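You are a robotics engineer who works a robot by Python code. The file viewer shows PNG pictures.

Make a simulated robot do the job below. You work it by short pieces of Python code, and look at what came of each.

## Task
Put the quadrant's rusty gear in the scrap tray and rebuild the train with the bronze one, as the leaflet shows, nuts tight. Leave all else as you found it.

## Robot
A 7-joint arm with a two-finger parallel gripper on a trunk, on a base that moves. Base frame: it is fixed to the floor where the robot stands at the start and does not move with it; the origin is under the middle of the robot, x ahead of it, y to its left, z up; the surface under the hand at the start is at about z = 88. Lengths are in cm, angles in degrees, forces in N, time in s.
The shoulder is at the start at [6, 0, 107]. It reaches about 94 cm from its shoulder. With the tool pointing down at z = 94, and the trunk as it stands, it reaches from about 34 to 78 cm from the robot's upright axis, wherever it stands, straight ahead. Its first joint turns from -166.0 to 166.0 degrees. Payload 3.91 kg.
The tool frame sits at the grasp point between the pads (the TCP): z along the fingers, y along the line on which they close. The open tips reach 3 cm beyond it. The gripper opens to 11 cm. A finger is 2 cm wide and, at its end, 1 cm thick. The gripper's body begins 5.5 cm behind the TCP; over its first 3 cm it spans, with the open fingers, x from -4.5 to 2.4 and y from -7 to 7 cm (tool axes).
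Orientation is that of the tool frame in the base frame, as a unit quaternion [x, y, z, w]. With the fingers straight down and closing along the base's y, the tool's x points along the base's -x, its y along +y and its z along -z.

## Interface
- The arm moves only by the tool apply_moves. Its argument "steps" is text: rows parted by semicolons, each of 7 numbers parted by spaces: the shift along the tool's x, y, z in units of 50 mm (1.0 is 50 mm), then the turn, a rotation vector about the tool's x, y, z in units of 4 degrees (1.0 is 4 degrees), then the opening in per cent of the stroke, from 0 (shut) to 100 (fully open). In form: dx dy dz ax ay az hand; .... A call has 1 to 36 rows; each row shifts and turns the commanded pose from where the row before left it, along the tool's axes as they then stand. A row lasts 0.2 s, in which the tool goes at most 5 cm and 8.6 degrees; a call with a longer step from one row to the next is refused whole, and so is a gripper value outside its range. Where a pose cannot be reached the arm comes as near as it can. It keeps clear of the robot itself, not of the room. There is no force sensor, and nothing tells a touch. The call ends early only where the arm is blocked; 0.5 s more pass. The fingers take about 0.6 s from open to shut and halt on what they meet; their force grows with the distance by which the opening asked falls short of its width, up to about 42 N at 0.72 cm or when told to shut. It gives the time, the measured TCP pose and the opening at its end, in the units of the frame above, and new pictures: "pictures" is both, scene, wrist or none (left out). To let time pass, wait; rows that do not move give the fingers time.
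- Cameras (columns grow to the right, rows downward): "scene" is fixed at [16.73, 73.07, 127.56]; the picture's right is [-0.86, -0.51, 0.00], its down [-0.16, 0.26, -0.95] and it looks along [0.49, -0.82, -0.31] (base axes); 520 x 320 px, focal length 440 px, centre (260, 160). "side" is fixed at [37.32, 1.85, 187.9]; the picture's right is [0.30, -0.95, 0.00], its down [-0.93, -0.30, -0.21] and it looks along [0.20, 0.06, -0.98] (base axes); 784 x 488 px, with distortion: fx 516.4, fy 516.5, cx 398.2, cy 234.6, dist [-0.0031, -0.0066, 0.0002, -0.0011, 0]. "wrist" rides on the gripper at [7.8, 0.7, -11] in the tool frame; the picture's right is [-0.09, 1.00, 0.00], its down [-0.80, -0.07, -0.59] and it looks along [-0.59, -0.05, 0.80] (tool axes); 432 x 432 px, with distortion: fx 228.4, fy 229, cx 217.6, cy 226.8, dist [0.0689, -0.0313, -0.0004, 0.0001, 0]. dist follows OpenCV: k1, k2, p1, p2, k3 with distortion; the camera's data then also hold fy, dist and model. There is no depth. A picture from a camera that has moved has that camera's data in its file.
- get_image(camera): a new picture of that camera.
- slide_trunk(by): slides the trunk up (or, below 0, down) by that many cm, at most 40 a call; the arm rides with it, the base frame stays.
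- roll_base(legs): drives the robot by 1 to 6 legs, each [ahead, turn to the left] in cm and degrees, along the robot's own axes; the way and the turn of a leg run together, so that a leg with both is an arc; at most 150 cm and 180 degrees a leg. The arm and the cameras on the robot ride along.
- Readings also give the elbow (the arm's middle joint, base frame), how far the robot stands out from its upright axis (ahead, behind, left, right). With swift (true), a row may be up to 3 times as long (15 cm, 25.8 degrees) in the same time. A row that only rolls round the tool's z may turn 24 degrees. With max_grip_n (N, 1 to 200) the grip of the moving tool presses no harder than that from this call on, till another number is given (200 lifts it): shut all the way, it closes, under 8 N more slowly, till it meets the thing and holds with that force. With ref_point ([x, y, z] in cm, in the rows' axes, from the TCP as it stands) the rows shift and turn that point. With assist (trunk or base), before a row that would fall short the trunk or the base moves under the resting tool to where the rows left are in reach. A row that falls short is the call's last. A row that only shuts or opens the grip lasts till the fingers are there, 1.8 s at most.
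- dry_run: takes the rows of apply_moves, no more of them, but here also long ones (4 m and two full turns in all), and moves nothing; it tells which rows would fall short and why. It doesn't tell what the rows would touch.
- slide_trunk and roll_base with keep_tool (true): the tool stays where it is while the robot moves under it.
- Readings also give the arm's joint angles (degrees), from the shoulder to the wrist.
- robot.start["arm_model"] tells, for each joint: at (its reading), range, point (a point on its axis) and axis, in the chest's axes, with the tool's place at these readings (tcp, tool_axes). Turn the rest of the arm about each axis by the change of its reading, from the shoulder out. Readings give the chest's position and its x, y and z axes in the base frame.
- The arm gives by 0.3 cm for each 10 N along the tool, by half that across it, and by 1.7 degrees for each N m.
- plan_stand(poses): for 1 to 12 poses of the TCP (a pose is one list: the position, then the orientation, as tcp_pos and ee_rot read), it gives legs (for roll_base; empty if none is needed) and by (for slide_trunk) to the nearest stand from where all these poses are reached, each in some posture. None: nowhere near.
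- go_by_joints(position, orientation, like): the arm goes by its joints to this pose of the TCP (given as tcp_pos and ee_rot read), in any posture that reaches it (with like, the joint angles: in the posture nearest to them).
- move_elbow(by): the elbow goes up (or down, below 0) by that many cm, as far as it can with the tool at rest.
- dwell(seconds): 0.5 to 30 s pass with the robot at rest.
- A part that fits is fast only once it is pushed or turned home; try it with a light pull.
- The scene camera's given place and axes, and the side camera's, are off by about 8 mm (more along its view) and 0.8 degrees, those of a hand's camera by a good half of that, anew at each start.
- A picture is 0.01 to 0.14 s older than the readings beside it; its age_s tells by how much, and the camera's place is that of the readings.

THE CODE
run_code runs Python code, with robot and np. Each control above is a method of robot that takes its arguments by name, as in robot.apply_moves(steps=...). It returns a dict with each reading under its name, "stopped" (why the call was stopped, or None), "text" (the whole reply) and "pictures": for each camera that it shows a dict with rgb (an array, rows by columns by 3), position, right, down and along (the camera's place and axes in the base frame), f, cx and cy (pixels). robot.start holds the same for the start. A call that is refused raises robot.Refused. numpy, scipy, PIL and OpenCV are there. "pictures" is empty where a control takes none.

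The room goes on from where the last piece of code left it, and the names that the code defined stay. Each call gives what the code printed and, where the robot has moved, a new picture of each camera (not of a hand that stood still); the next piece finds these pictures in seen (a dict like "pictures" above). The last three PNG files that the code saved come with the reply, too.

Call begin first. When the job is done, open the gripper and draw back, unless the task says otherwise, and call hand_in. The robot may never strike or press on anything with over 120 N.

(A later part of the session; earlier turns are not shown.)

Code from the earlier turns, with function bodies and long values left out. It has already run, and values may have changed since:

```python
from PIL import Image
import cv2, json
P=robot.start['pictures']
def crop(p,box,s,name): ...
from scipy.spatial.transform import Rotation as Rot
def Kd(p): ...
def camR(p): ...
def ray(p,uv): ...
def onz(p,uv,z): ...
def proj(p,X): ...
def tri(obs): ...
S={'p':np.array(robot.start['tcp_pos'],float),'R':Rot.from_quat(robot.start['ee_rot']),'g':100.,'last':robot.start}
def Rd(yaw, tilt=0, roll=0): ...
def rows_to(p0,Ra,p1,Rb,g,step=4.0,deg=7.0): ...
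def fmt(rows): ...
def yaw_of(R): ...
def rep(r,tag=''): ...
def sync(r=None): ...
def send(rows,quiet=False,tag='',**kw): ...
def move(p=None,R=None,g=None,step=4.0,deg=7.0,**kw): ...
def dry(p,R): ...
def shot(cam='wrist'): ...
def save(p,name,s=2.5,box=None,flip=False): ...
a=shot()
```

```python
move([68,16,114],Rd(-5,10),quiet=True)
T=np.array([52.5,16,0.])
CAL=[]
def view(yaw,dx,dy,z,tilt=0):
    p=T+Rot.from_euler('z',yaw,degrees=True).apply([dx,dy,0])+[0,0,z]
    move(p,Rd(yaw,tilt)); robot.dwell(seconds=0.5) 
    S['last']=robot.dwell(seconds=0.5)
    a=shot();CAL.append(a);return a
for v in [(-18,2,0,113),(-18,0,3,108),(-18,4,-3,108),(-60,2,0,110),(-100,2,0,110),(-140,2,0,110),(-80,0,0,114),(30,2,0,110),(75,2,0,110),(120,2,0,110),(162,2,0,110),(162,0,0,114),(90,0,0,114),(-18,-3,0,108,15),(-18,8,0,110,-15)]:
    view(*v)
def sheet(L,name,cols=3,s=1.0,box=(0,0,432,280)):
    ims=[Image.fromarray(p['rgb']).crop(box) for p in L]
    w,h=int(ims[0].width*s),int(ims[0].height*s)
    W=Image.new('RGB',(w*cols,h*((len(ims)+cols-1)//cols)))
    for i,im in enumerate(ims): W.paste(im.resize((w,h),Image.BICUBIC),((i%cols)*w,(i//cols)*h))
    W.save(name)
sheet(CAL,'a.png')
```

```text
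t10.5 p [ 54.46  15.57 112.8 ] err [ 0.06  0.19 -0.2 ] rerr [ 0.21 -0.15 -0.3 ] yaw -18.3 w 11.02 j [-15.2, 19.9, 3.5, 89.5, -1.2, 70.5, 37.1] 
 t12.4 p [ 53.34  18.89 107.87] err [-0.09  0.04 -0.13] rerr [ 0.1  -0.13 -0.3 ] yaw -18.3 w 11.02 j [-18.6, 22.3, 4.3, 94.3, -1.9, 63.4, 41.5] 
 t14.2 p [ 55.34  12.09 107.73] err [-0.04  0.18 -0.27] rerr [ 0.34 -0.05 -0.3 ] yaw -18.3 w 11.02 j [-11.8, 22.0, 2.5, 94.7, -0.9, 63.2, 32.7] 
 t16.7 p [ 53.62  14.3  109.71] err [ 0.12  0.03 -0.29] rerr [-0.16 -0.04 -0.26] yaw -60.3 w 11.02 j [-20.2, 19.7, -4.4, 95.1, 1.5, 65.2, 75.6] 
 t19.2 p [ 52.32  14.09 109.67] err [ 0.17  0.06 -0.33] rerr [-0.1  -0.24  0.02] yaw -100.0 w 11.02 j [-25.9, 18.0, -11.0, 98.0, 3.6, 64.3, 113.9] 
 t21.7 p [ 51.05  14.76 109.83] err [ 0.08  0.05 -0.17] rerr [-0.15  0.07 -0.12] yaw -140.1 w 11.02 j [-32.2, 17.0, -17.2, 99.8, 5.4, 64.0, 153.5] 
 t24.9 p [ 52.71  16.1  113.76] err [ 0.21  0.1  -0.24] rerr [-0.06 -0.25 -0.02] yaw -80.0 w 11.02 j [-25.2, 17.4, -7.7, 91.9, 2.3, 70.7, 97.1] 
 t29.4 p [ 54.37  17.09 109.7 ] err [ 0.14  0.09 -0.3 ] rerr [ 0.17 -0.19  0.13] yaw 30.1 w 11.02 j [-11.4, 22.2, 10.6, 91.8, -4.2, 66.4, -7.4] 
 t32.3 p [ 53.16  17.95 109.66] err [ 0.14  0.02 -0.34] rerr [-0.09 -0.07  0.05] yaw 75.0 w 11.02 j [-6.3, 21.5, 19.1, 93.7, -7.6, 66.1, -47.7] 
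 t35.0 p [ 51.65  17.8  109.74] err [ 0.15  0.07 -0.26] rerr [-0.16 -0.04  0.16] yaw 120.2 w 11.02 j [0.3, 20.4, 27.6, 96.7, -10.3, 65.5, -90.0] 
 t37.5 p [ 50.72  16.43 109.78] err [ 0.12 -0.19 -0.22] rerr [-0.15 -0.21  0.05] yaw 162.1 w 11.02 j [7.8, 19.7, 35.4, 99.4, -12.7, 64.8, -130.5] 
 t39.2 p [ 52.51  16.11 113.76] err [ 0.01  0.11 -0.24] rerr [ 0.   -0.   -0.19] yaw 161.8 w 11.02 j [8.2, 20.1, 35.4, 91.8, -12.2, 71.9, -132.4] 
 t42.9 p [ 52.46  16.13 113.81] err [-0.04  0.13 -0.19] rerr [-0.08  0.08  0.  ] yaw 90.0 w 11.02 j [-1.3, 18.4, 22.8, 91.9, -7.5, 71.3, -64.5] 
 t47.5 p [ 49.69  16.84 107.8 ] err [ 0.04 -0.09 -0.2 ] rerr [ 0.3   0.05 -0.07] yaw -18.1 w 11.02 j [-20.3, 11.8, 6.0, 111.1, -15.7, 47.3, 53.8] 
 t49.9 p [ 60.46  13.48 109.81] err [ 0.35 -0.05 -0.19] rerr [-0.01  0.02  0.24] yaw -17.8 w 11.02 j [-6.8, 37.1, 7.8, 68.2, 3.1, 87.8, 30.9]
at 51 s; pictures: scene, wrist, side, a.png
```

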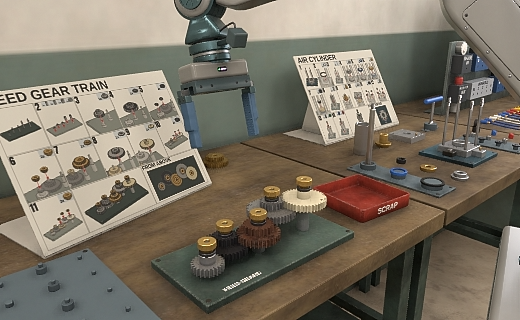

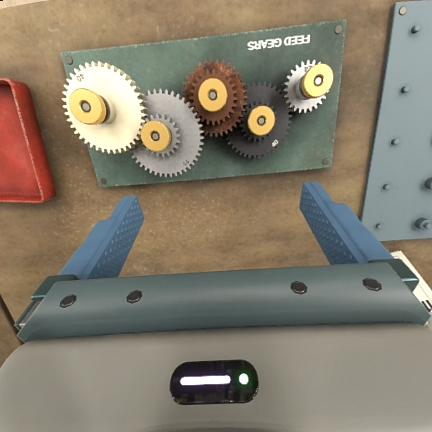

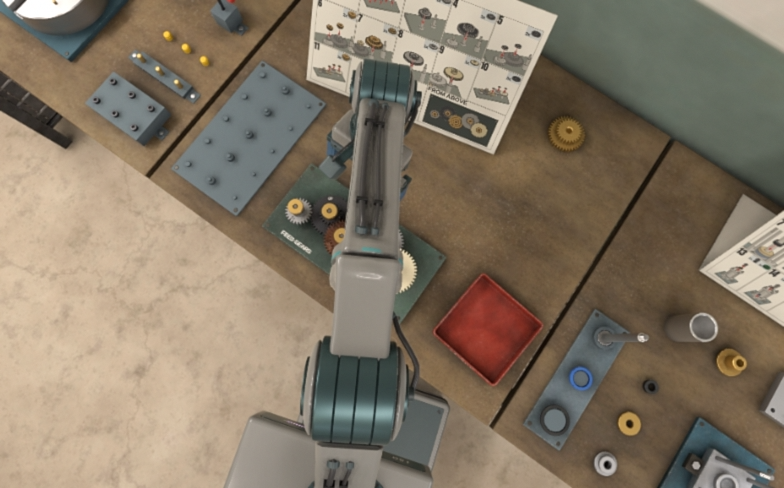

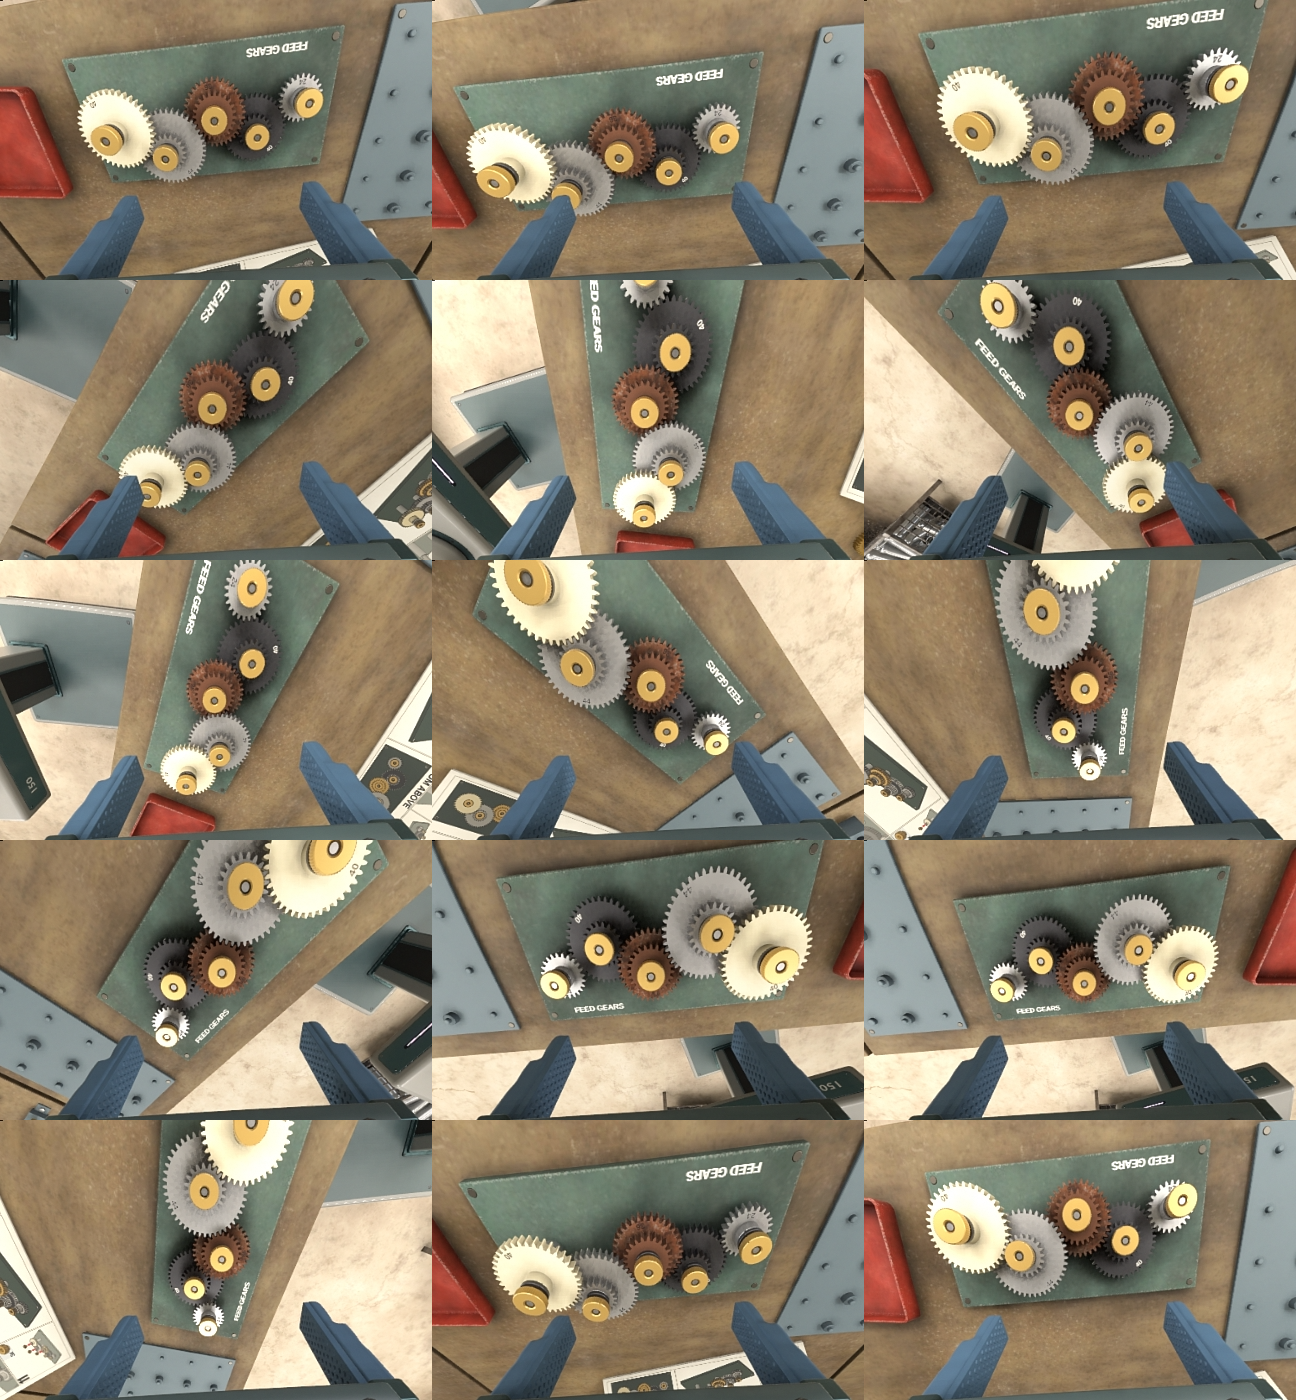

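```python
from scipy import ndimage as ndi, optimize as opt
def ortho(p,c,half=2.0,n=80,ex=(0,-1,0),ey=(-1,0,0)):
    # picture right = -y, picture down = -x (seen from above, x up)
    t=(np.arange(n)+0.5)/n*2*half-half
    U,V=np.meshgrid(t,t)
    X=np.array(c,float)+U.reshape(-1,1)*np.array(ex)+V.reshape(-1,1)*np.array(ey)
    uv=proj(p,X).astype(np.float32).reshape(n,n,2)
    return cv2.remap(p['rgb'],uv[...,0],uv[...,1],cv2.INTER_CUBIC)
# rough triangulation
obs0={0:[(310,103),(257,134),(214,121),(165,157),(106,140)],10:[(554-432,986-840),(598-432,949-840),(651-432,977-840),(716-432,933-840),(781-432,967-840)],2:[(1229-864,85),(1159-864,129),(1109-864,107),(1045-864,155),(972-864,132)]}
N0=[]
for k in range(5):
    X,e=tri([(CAL[i],o[k]) for i,o in obs0.items()]);print(X,e);N0.append(X)
pl={0:[(334,32),(314,159),(71,66)],2:[(1260-864,5),(1218-864,156),(930-864,43)],10:[(557-432,1015-840),(506-432,883-840),None],11:[(1007-864,1017-840),(961-864,905-840),None],14:[None,None,(934-864,1177-1120)]}
for k in range(3):
    X,e=tri([(CAL[i],o[k]) for i,o in pl.items() if o[k]]);print(X,e);N0.append(X)
W=np.vstack([np.hstack([ortho(p,X) for p in CAL]) for X in N0]);Image.fromarray(W).save('a.png')
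p=CAL[0];print(p['tR'].inv().apply(p['position']-p['tp']), p['tR'].inv().as_matrix()@camR(p))
p=CAL[10];print(p['tR'].inv().apply(p['position']-p['tp']), p['tR'].inv().as_matrix()@camR(p))
p=CAL[5];print(p['tR'].inv().apply(p['position']-p['tp']), p['tR'].inv().as_matrix()@camR(p))
```

```text
[54.8494037  25.68074189 96.28699214] [array([-2.6, -0.1]), array([-1.2, -0.8]), array([ 2.7, -1.1])]
[55.93966531 19.80299383 95.74230692] [array([-1. ,  1.3]), array([-0.7, -0.3]), array([ 0.8, -2. ])]
[52.09543106 15.94558936 97.80319747] [array([-1.7, -0.3]), array([-1.5, -0.1]), array([0.4, 0.2])]
[53.25336139  9.49707171 98.47601075] [array([-1.1,  0.2]), array([-0.8, -0.1]), array([ 0.7, -0.3])]
[ 49.13194268   5.66396834 100.30746038] [array([-1.6,  0.3]), array([-2.7,  0.1]), array([-0.6,  0.2])]
[50.78454501 30.04304412 91.72151606] [array([-4.3,  4.2]), array([-2.9, -3.1]), array([-0.2,  1.3]), array([-3.8,  0.3])]
[64.32679398 26.9001438  89.99625644] [array([-0.4, -0.6]), array([0.4, 0.4]), array([-1.9, -0.1]), array([ 1.2, -0.4])]
[41.7879232   2.30318029 90.25198294] [array([0.9, 0.1]), array([ 0.8, -0.6]), array([-1.6,  0.1])]
[  7.8574865    0.65384114 -11.06156398] [[-0.08586042 -0.80092785 -0.59257283]
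 [ 0.99630575 -0.0680157  -0.05242826]
 [ 0.001687   -0.59488523  0.80380888]]
[  7.64104833   0.61724493 -10.95638577] [[-0.08834419 -0.80152823 -0.5913948 ]
 [ 0.99608923 -0.07034852 -0.05345393]
 [ 0.00124109 -0.59380433  0.80460852]]
[  7.85658792   0.69931178 -10.97410084] [[-8.89196023e-02 -8.00352467e-01 -5.92899008e-01]
 [ 9.96038602e-01 -7.10688565e-02 -5.34445519e-02]
 [ 6.37824422e-04 -5.95302567e-01  8.03501367e-01]]
at 51 s; pictures: a.png
```

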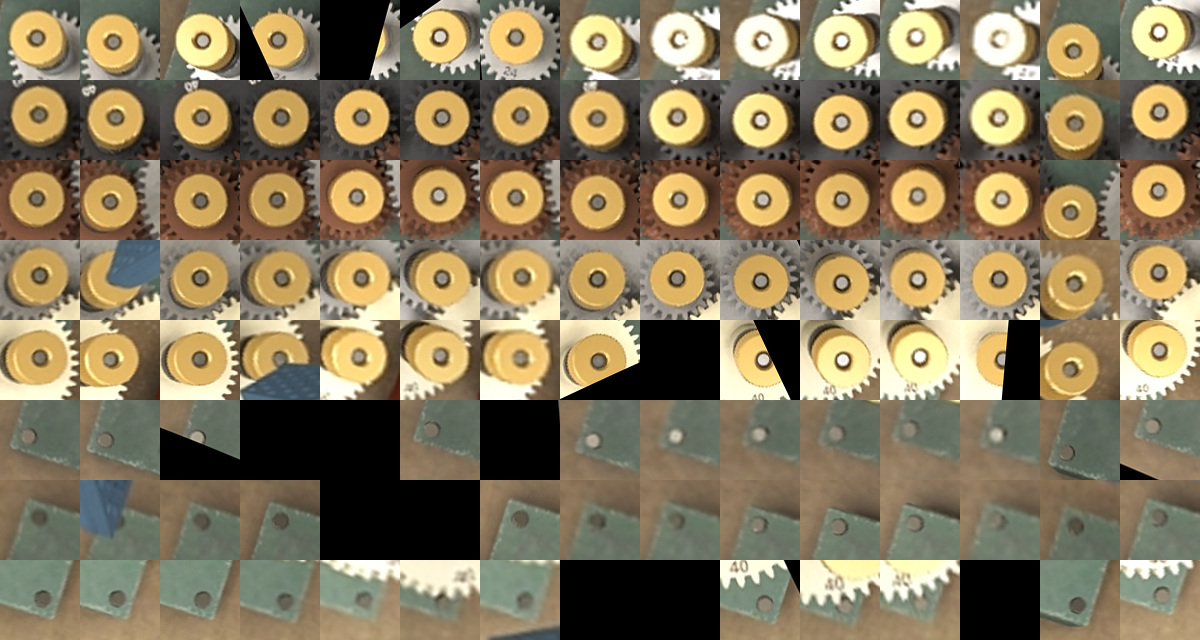

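```python
for i in range(3):
    r=robot.dwell(seconds=0.5);print(r['tcp_pos'],r['ee_rot'],r['joint angles'],r['chest position'],r['robot x, y, heading'],r['gripper_width'])
    p=robot.get_image(camera='wrist')['pictures']['wrist'];print('  ',p['position'],p['along'],p['right'])
for i in range(3):
    r=robot.apply_moves(steps='0 0 0 0 0 0 100',pictures='wrist');print(r['tcp_pos'],r['ee_rot'],r['joint angles'],r['chest position'])
    p=r['pictures']['wrist'];print('  ',p['position'],p['along'],p['right'], Rot.from_quat(r['ee_rot']).inv().apply(p['position']-np.array(r['tcp_pos'])))
print(r['text'])
D=np.array([p['tR'].inv().apply(p['position']-p['tp']) for p in CAL]);print(D.mean(0),D.std(0))
```

```text
[60.49, 13.49, 109.76] [0.154, 0.98, 0.022, -0.127] [-6.8, 37.0, 7.8, 68.4, 3.1, 87.5, 31.0] [0.05, 0.08, 106.95] [-0.22, -0.14, -0.1] 11.02
   [ 56.05  15.63 122.36] [ 0.3334 -0.1604 -0.929 ] [ 0.3863  0.9221 -0.0205]
[60.42, 13.63, 109.84] [0.154, 0.98, 0.022, -0.127] [-6.8, 37.0, 7.8, 68.4, 3.1, 87.5, 31.0] [0.05, 0.08, 106.95] [-0.22, -0.14, -0.1] 11.02
   [ 56.05  15.63 122.36] [ 0.3334 -0.1604 -0.929 ] [ 0.3863  0.9221 -0.0205]
[60.42, 13.63, 109.84] [0.154, 0.98, 0.022, -0.127] [-6.8, 37.0, 7.8, 68.4, 3.1, 87.5, 31.0] [0.05, 0.08, 106.95] [-0.22, -0.14, -0.1] 11.02
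   [ 56.05  15.63 122.36] [ 0.3334 -0.1604 -0.929 ] [ 0.3863  0.9221 -0.0205]
[60.42, 13.63, 109.84] [0.154, 0.98, 0.022, -0.127] [-6.8, 37.0, 7.8, 68.4, 3.1, 87.5, 31.0] [0.05, 0.08, 106.95]
   [ 56.05  15.63 122.36] [ 0.3334 -0.1604 -0.929 ] [ 0.3863  0.9222 -0.0205] [  7.81306263   0.61088239 -10.88256289]
[60.42, 13.63, 109.84] [0.154, 0.98, 0.022, -0.127] [-6.8, 37.0, 7.8, 68.4, 3.1, 87.5, 31.0] [0.05, 0.08, 106.95]
   [ 56.05  15.63 122.36] [ 0.3334 -0.1604 -0.929 ] [ 0.3863  0.9222 -0.0205] [  7.81306263   0.61088239 -10.88256289]
[60.42, 13.63, 109.85] [0.154, 0.98, 0.022, -0.127] [-6.8, 37.0, 7.8, 68.4, 3.1, 87.5, 31.0] [0.05, 0.08, 106.95]
   [ 56.05  15.63 122.36] [ 0.3334 -0.1604 -0.929 ] [ 0.3863  0.9221 -0.0205] [  7.81050753   0.61084238 -10.87289491]
time: 53.3
tcp_pos: [60.42, 13.63, 109.85]
ee_rot: [0.154, 0.98, 0.022, -0.127]
gripper_width: 11.02
joint angles: [-6.8, 37.0, 7.8, 68.4, 3.1, 87.5, 31.0]
elbow: [31.52, 4.13, 135.34]
joints allow a turn about the tool's z of: [160.0, -240.0]
trunk travel left (down, up): [-51.5, 9.5]
robot x, y, heading: [-0.22, -0.14, -0.1]
stands out: [70.8, 25.0, 25.8, 25.8]
chest position: [0.05, 0.08, 106.95]
chest axes: [[1.0, 0.0, -0.0001], [0.0, 1.0, -0.0001], [0.0001, 0.0001, 1.0]]
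[  7.83588313   0.6629032  -10.99022979] [0.07117094 0.09094867 0.0607209 ]
at 53 s; pictures: scene, wrist, side
```

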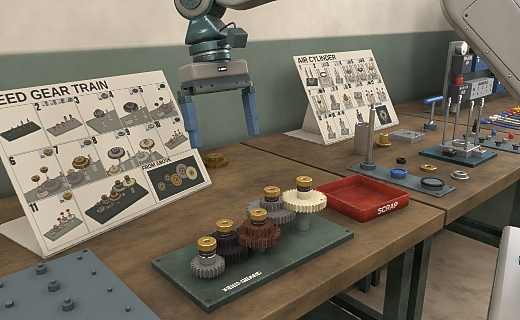

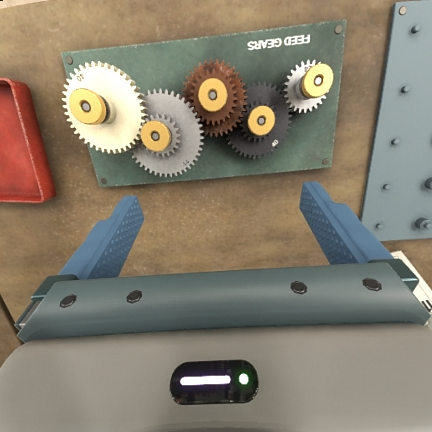

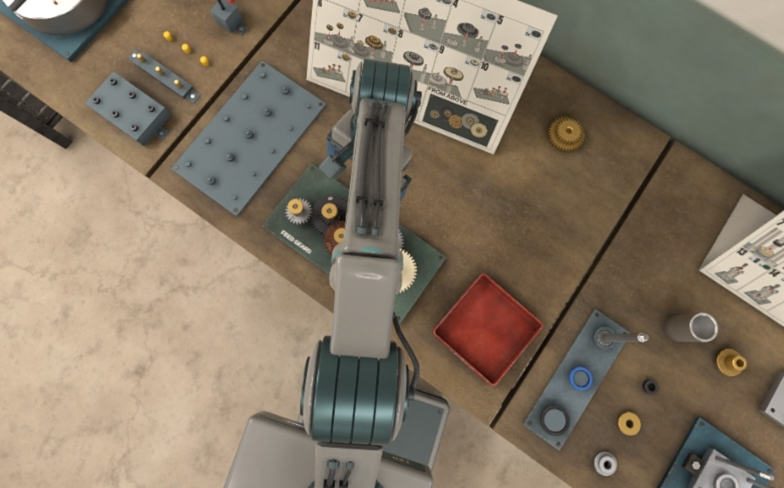

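```python
CX={'r':np.zeros(3),'t':np.zeros(3)}
def fix(p,r=None,t=None):
    r=CX['r'] if r is None else r; t=CX['t'] if t is None else t
    q=dict(p); raw=p.get('raw',p); q['raw']=raw
    R=camR(raw); q['position']=np.array(raw['position'])+R@t; R2=R@Rot.from_rotvec(r).as_matrix()
    q['right'],q['down'],q['along']=R2.T
    return q
def gray(im): return cv2.cvtColor(im,cv2.COLOR_RGB2GRAY).astype(np.float32)
def ringfit(p,c,r,half=1.0,n=80,srch=0.7,mode='dark'):
    im=gray(ortho(p,c,half+srch,n)); s=2*(half+srch)/n
    m=int(round(2*half/s))|1; t=(np.arange(m)-(m-1)/2)*s; U,V=np.meshgrid(t,t); Rr=np.hypot(U,V)
    return im,Rr,s
def match(p,c,tmpl,mask,s,srch):
    m=tmpl.shape[0]; k=int(round(srch/s)); n=m+2*k
    im=ortho(p,c,n*s/2,n).astype(np.float32)
    res=cv2.matchTemplate(im,tmpl,cv2.TM_CCOEFF_NORMED,mask=mask); res=np.nan_to_num(res,nan=-1,posinf=-1,neginf=-1)
    j,i=np.unravel_index(res.argmax(),res.shape)
    if not(0<i<res.shape[1]-1 and 0<j<res.shape[0]-1): return None,0
    di=(res[j,i-1]-res[j,i+1])/(2*(res[j,i-1]-2*res[j,i]+res[j,i+1])); dj=(res[j-1,i]-res[j+1,i])/(2*(res[j-1,i]-2*res[j,i]+res[j+1,i]))
    X=np.array(c)+np.array([0,-1,0])*(i+di-k)*s+np.array([-1,0,0])*(j+dj-k)*s
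    return X,res[j,i]
s=0.04
def disc(m,r):
    t=(np.arange(m)-(m-1)/2)*s;U,V=np.meshgrid(t,t);return np.hypot(U,V)
Rr=disc(45,0)
tn=np.zeros((45,45,3),np.float32);tn[:]=(235,190,100);tn[Rr<0.5]=(90,70,40);tn[Rr<0.3]=(150,140,125);tn=cv2.GaussianBlur(tn,(0,0),1.5)
mk=(Rr<0.88).astype(np.float32)
ts=np.zeros((35,35,3),np.float32);R2=disc(35,0);ts[:]=(100,120,105);ts[R2<0.38]=(110,100,90);ts=cv2.GaussianBlur(ts,(0,0),1.5);mk2=(R2<0.62).astype(np.float32)
def collect(Xs,srch):
    O=[]
    for i,p0 in enumerate(CAL):
        p=fix(p0)
        for k,X in enumerate(Xs):
            uv=proj(p,X)[0]
            if not(10<uv[0]<422 and 10<uv[1]<255): continue
            Y,q=match(p,X,tn if k<5 else ts,mk if k<5 else mk2,s,srch)
            if Y is not None and q>(0.7 if k<5 else 0.55): O.append((i,k,proj(p,Y)[0],q))
    return O
def ba(O,Xs):
    def f(x):
        F=[fix(p,x[:3],x[3:6]) for p in CAL];X=x[6:].reshape(-1,3)
        return np.concatenate([proj(F[i],X[k])[0]-uv for i,k,uv,q in O])
    r=opt.least_squares(f,np.r_[CX['r'],CX['t'],np.ravel(Xs)],loss='soft_l1',f_scale=0.4)
    CX['r'],CX['t']=r.x[:3],r.x[3:6];e=r.fun.reshape(-1,2)
    print(len(O),'med',np.median(np.linalg.norm(e,axis=1)),np.degrees(CX['r']),CX['t']);return r.x[6:].reshape(-1,3),e
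Xs=np.array(N0);Xs[5]=[50.3,30.8,90.0]
for srch in(0.9,0.5,0.3):
    O=collect(Xs,srch);Xs,e=ba(O,Xs)
print(np.round(Xs,2))
for i in range(len(CAL)): print(i,[(k,tuple(np.round(ee,1))) for (ii,k,_,_),ee in zip(O,e) if ii==i])
W=np.vstack([np.hstack([ortho(fix(p),X) for p in CAL]) for X in Xs]);Image.fromarray(W).save('a.png')
```

```text
79 med 0.5732886312120037 [ 0.40330394 -0.16174922  0.42801226] [-0.09935253  0.08870503 -0.31353418]
80 med 0.5883111383026226 [ 0.3976495  -0.12533585  0.48958145] [-0.12738634  0.03440099 -0.24788567]
80 med 0.5885384955627687 [ 0.39705239 -0.13060792  0.49018279] [-0.12544964  0.03442751 -0.24895669]
[[ 5.50800e+01  2.63100e+01  9.49400e+01]
 [ 5.61700e+01  1.99300e+01  9.49000e+01]
 [ 5.20800e+01  1.60200e+01  9.63600e+01]
 [ 5.32400e+01  9.26000e+00  9.77900e+01]
 [ 4.88600e+01  5.10000e+00  9.92400e+01]
 [ 4.58300e+01 -5.17163e+03  1.68088e+03]
 [ 6.48100e+01  2.72500e+01  8.88700e+01]
 [ 4.11500e+01  1.65000e+00  8.89700e+01]]
0 [(0, (np.float64(0.1), np.float64(-0.5))), (1, (np.float64(0.0), np.float64(-0.4))), (2, (np.float64(-0.0), np.float64(-0.5))), (3, (np.float64(-0.1), np.float64(-0.3))), (4, (np.float64(-0.1), np.float64(-0.6))), (6, (np.float64(0.2), np.float64(-0.2))), (7, (np.float64(-0.1), np.float64(-0.4)))]
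1 [(0, (np.float64(0.3), np.float64(-0.1))), (1, (np.float64(0.1), np.float64(0.0))), (2, (np.float64(-0.1), np.float64(-0.1))), (4, (np.float64(-0.8), np.float64(-0.2))), (7, (np.float64(-0.2), np.float64(-0.5)))]
2 [(0, (np.float64(-0.0), np.float64(-0.2))), (1, (np.float64(0.1), np.float64(0.0))), (2, (np.float64(0.2), np.float64(-0.0))), (3, (np.float64(0.2), np.float64(0.1))), (4, (np.float64(-0.0), np.float64(-0.3))), (6, (np.float64(-0.0), np.float64(0.4))), (7, (np.float64(0.3), np.float64(0.5)))]
3 [(0, (np.float64(0.9), np.float64(0.0))), (1, (np.float64(0.8), np.float64(-0.2))), (2, (np.float64(1.0), np.float64(-0.3))), (3, (np.float64(0.8), np.float64(-0.3))), (6, (np.float64(0.1), np.float64(0.1))), (7, (np.float64(0.9), np.float64(-0.2)))]
4 [(1, (np.float64(0.1), np.float64(-0.1))), (2, (np.float64(0.2), np.float64(-0.1))), (3, (np.float64(0.1), np.float64(0.1))), (4, (np.float64(0.1), np.float64(0.1))), (7, (np.float64(-0.1), np.float64(0.4)))]
5 [(0, (np.float64(-0.1), np.float64(0.4))), (1, (np.float64(-0.2), np.float64(0.5))), (2, (np.float64(-0.2), np.float64(0.2))), (3, (np.float64(-0.2), np.float64(0.1))), (4, (np.float64(-0.2), np.float64(0.0)))]
6 [(0, (np.float64(-0.2), np.float64(-0.3))), (1, (np.float64(-0.2), np.float64(-0.2))), (2, (np.float64(-0.1), np.float64(-0.1))), (3, (np.float64(-0.0), np.float64(-0.1))), (4, (np.float64(0.2), np.float64(0.0))), (6, (np.float64(-0.5), np.float64(-0.4))), (7, (np.float64(-0.1), np.float64(0.2)))]
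7 [(0, (np.float64(-0.2), np.float64(0.1))), (1, (np.float64(-0.2), np.float64(0.1))), (2, (np.float64(-0.2), np.float64(0.2))), (3, (np.float64(0.1), np.float64(0.2))), (4, (np.float64(0.7), np.float64(0.3)))]
8 [(0, (np.float64(0.9), np.float64(-0.1))), (1, (np.float64(0.9), np.float64(-0.6))), (2, (np.float64(1.0), np.float64(-0.8))), (3, (np.float64(1.2), np.float64(-1.3)))]
9 [(0, (np.float64(-0.2), np.float64(0.8))), (1, (np.float64(0.0), np.float64(0.6))), (2, (np.float64(-0.2), np.float64(0.8))), (3, (np.float64(-0.3), np.float64(1.4)))]
10 [(0, (np.float64(-0.7), np.float64(-0.8))), (1, (np.float64(-0.6), np.float64(-1.0))), (2, (np.float64(-0.6), np.float64(-0.9))), (3, (np.float64(-0.8), np.float64(-1.0))), (4, (np.float64(-1.2), np.float64(-1.0)))]
11 [(0, (np.float64(1.4), np.float64(0.0))), (1, (np.float64(1.7), np.float64(-0.2))), (2, (np.float64(1.6), np.float64(-0.1))), (3, (np.float64(2.0), np.float64(-0.1))), (4, (np.float64(1.8), np.float64(-0.1)))]
12 [(1, (np.float64(0.8), np.float64(0.3))), (2, (np.float64(1.0), np.float64(0.2))), (3, (np.float64(1.1), np.float64(-0.1)))]
13 [(0, (np.float64(-0.9), np.float64(0.5))), (1, (np.float64(-0.6), np.float64(0.5))), (2, (np.float64(-0.4), np.float64(0.6))), (3, (np.float64(-0.3), np.float64(0.7))), (4, (np.float64(-0.0), np.float64(0.8))), (6, (np.float64(-0.7), np.float64(0.0))), (7, (np.float64(0.0), np.float64(0.1)))]
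14 [(0, (np.float64(-0.6), np.float64(1.1))), (1, (np.float64(-0.5), np.float64(0.9))), (2, (np.float64(-0.5), np.float64(0.8))), (3, (np.float64(-0.7), np.float64(0.6))), (4, (np.float64(-0.5), np.float64(0.2)))]
at 53 s; pictures: a.png
```

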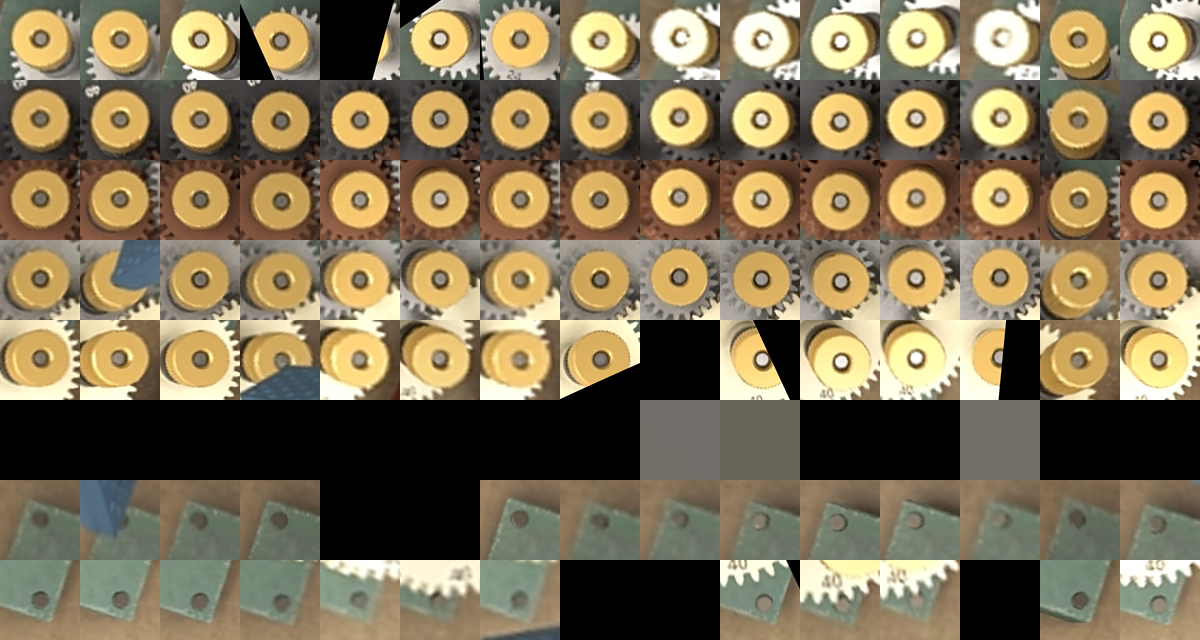

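```python
ST={k+1:Xs[k].copy() for k in range(5)}
SCREW=[Xs[6].copy(),Xs[7].copy()]
_shot=shot
def shot(cam='wrist'):
    p=_shot(cam)
    return fix(p) if cam=='wrist' else p
move([50,14,112],Rd(-18,10),quiet=True)
dry([44,13,103],Rd(-18,40))
```

```text
every row is in reach
at 55 s; pictures: scene, wrist, side
```

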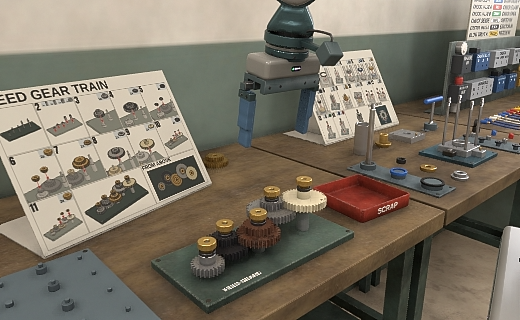

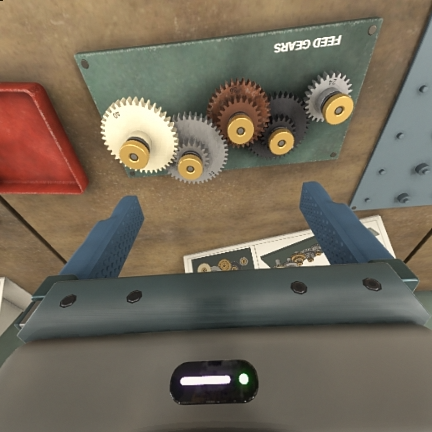

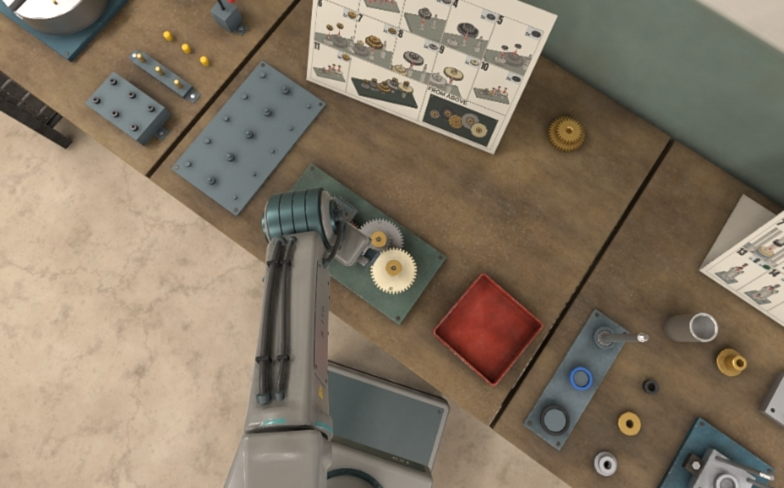

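```python
move([44,14,108],Rd(-18,45),quiet=True)
move([44,14,103.5],Rd(-18,45))
a=shot();save(a,'a.png',4,(40,40,400,260),True);V1=a
move([43,17,100],Rd(-18,45))
a=shot();save(a,'b.png',4,(0,60,360,280),True);V2=a
```

```text
t56.8 p [ 43.93  14.18 103.28] err [-0.07  0.18 -0.22] rerr [0.02 0.27 0.31] yaw -17.7 w 11.02 j [-27.6, 5.8, 10.2, 139.6, -82.9, 36.9, 126.7] 
 t57.6 p [42.84 17.07 99.75] err [-0.16  0.07 -0.25] rerr [0.02 0.27 0.31] yaw -17.7 w 11.02 j [-31.3, 12.4, 12.6, 139.5, -87.5, 40.8, 137.8]
at 58 s; pictures: scene, wrist, side, a.png, b.png
```

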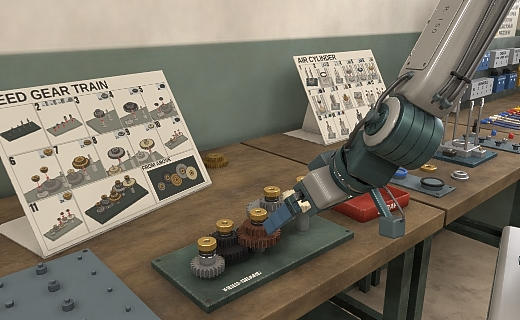

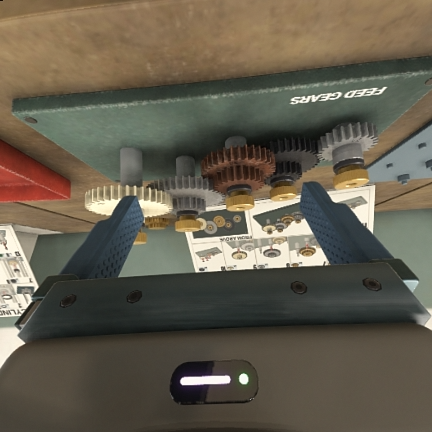

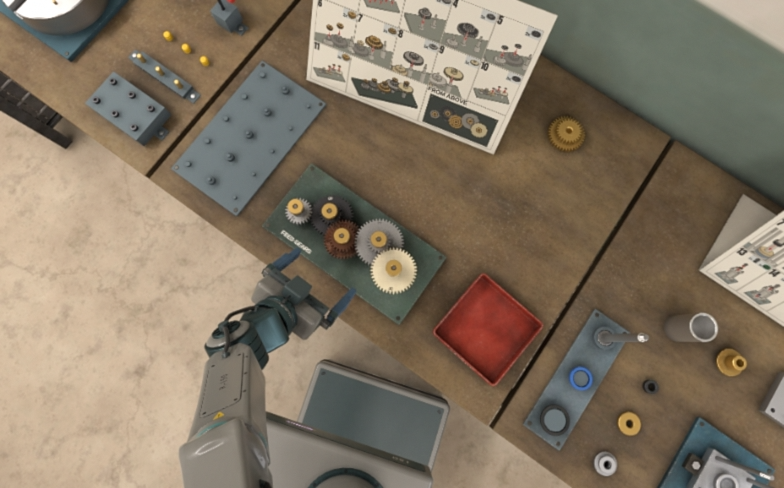

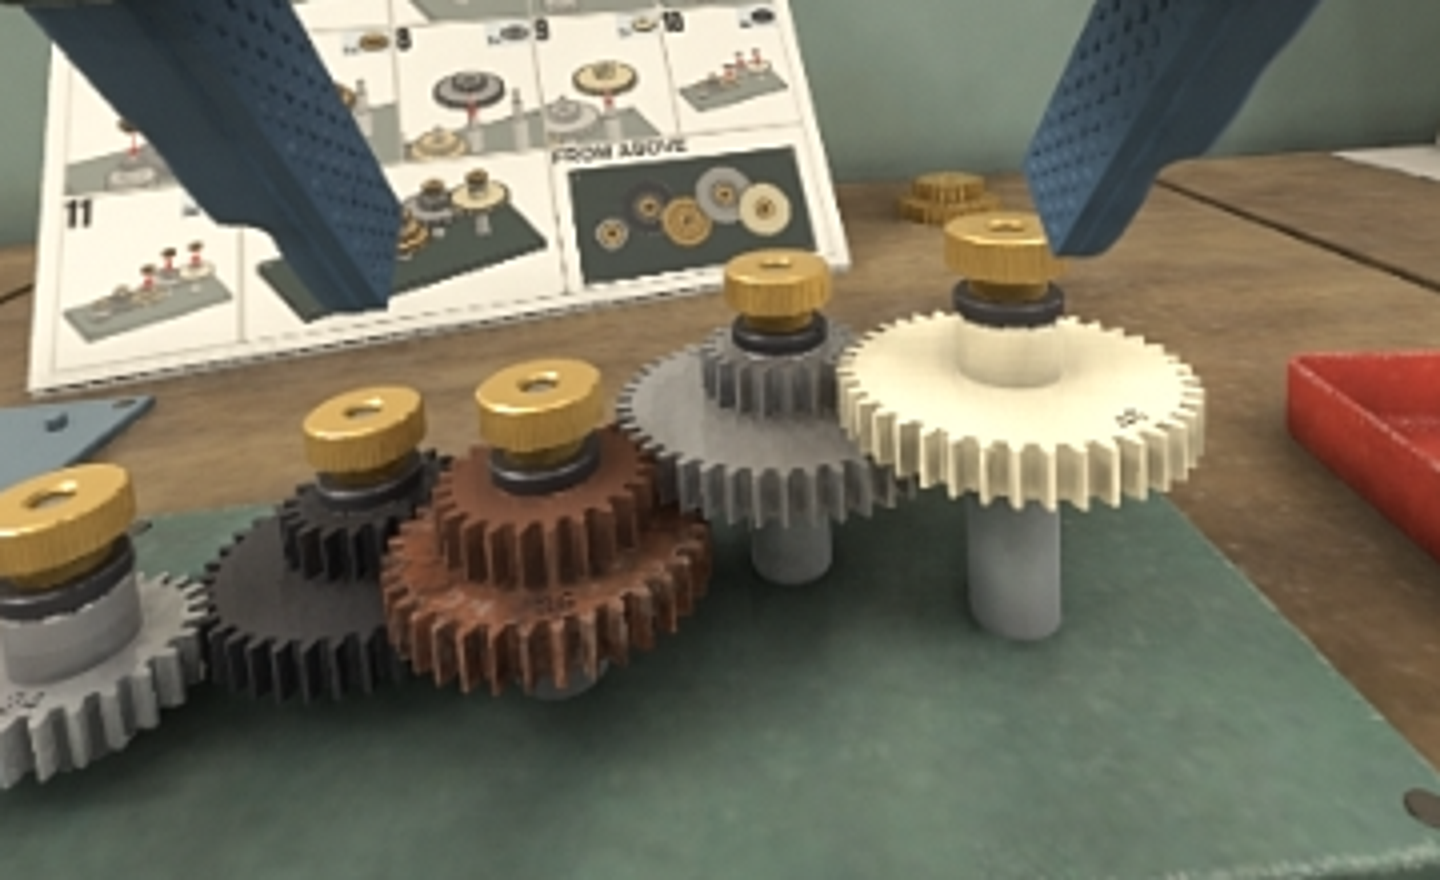

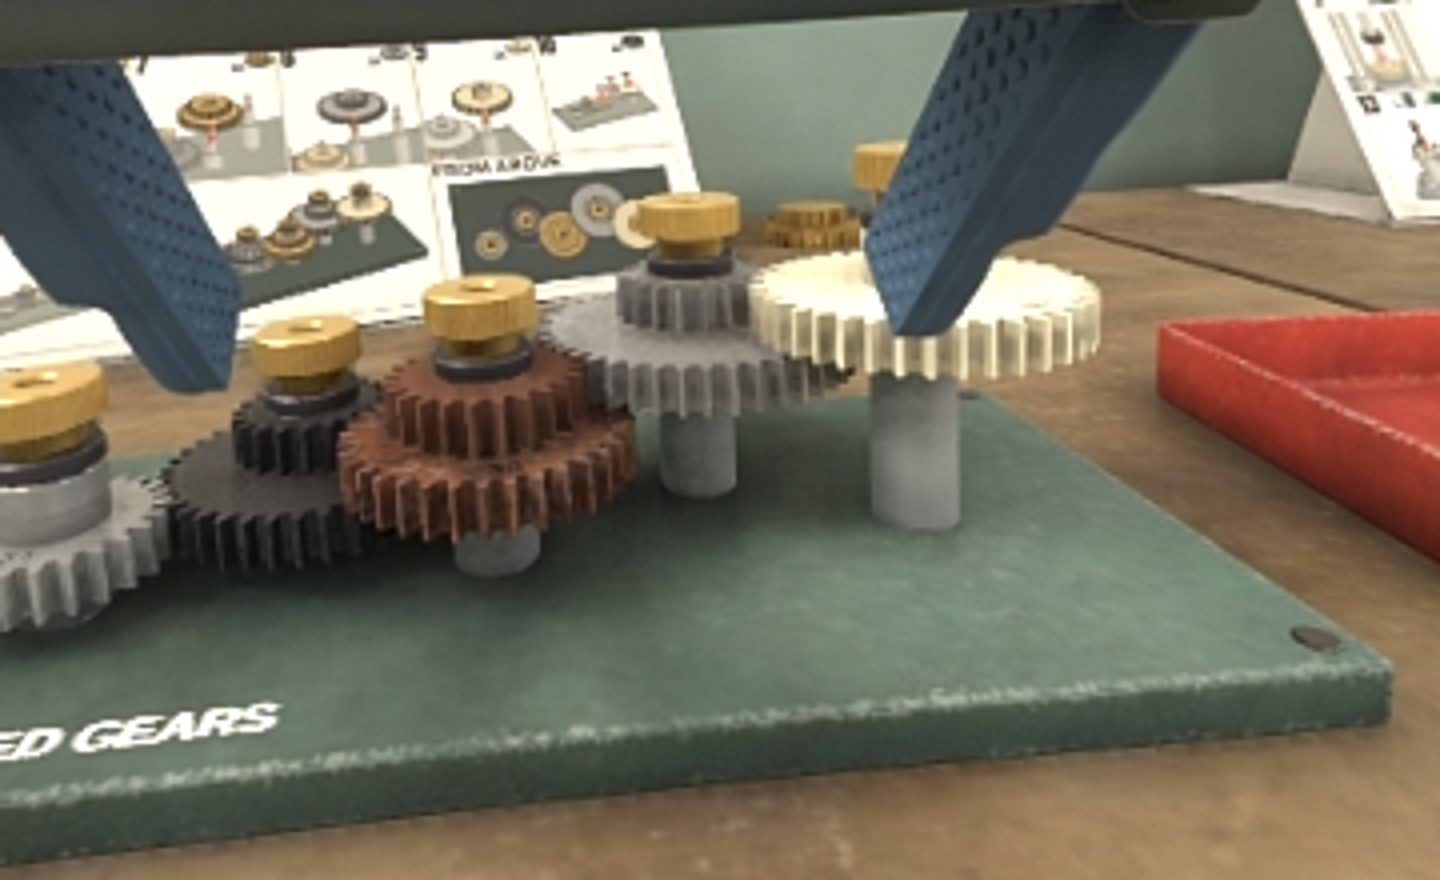

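```python
def elev(p,c,half=2.5,n=500,rings=(),cols=None):
    # view rectified on the plane through c that faces the camera, upright; rings=(x,y,z,r)
    c=np.array(c,float);v=c-np.array(p['position']);v/=np.linalg.norm(v)
    ex=np.cross(v,[0,0,1.]);ex/=np.linalg.norm(ex);ey=np.cross(v,ex)
    im=ortho(p,c,half,n,ex,ey).copy()
    o=np.array(p['position'])
    def to(X):
        d=X-o;X2=o+d*(np.dot(c-o,v)/(d@v))[:,None];return np.stack([((X2-c)@ex+half)/(2*half)*n-.5,((X2-c)@ey+half)/(2*half)*n-.5],1)
    for j,(x,y,z,r) in enumerate(rings):
        t=np.linspace(0,2*np.pi,48,endpoint=False);q=to(np.stack([x+r*np.cos(t),y+r*np.sin(t),z+0*t],1))
        for u in q: cv2.circle(im,(int(round(u[0])),int(round(u[1]))),1,[(255,0,0),(0,255,0),(0,120,255),(255,0,255),(0,255,255),(255,255,255)][j%6],-1)
    return im
def show(ims,name,cols=None):
    cols=cols or len(ims);h=max(i.shape[0] for i in ims);w=max(i.shape[1] for i in ims)
    W=np.zeros((h*((len(ims)+cols-1)//cols),w*cols,3),np.uint8)
    for k,i in enumerate(ims): W[(k//cols)*h:(k//cols)*h+i.shape[0],(k%cols)*w:(k%cols)*w+i.shape[1]]=i
    Image.fromarray(W).save(name)
ims=[]
for p in(V1,V2):
    for k in(3,4,5):
        x,y,z=ST[k];z+=0.25
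        ims.append(elev(p,(x,y,z-2.2),3.2,500,[(x,y,z,1.4),(x,y,z-1.0,1.4),(x,y,z-1.6,1.2),(x,y,z-2.1,1.2),(x,y,z-2.1,{3:2.6,4:2.2,5:1.1}[k]),(x,y,z-3.5,{3:3.8,4:4.6,5:4.2}[k]),(x,y,z-4.7,{3:3.8,4:4.6,5:4.2}[k])]))
show(ims,'a.png',3)
```

```text
at 58 s; pictures: a.png
```

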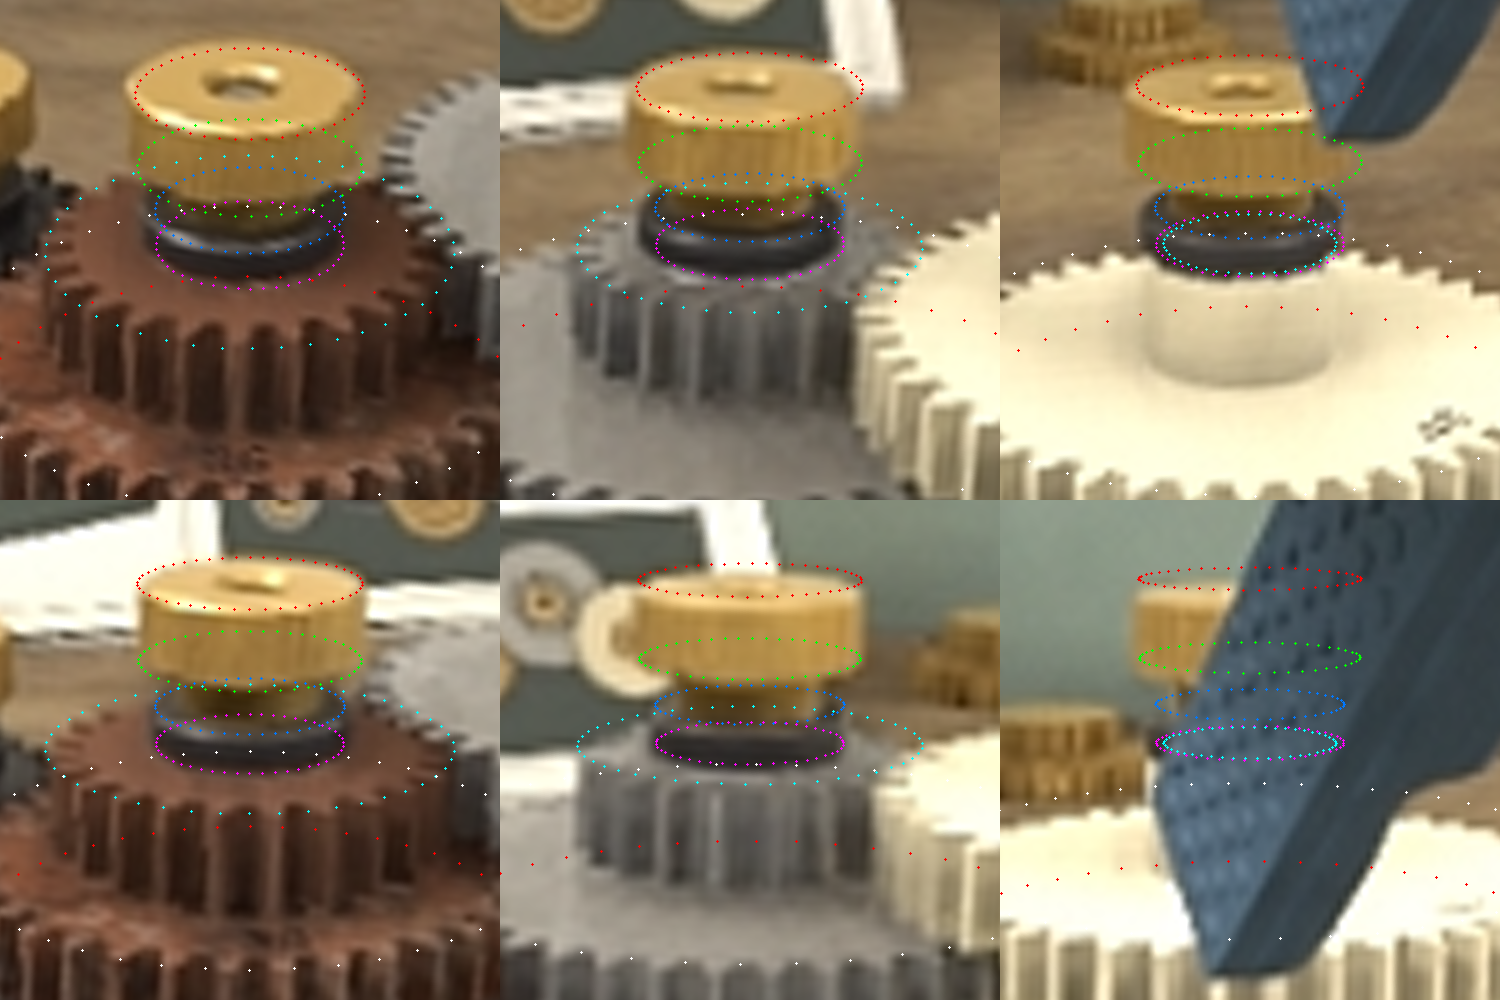

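```python
move([44,14,110],Rd(-18,45),quiet=True)
move([52,8,112],Rd(-18,0),quiet=True)
move([66,-2,104],Rd(-18,0))
FG=[]
for g in(100,70,45,27,0):
    move(g=g,quiet=True);S['last']=robot.dwell(seconds=0.5);a=shot();FG.append(a);print(a['w'])
show([cv2.resize(a['rgb'][150:290,60:390],None,fx=4,fy=4,interpolation=cv2.INTER_CUBIC) for a in FG[:2]],'a.png',1)
show([cv2.resize(a['rgb'][150:290,140:300],None,fx=5,fy=5,interpolation=cv2.INTER_CUBIC) for a in FG[2:]],'b.png',2)
```

```text
t62.0 p [ 66.22  -2.12 103.62] err [ 0.22 -0.12 -0.38] rerr [ 0.15  0.21 -0.3 ] yaw -18.3 w 11.02 j [-0.1, 38.7, -3.3, 74.3, 2.3, 67.3, 14.7] 
11.02
7.72
5.0
3.02
0.01
at 67 s; pictures: scene, wrist, side, a.png, b.png
```

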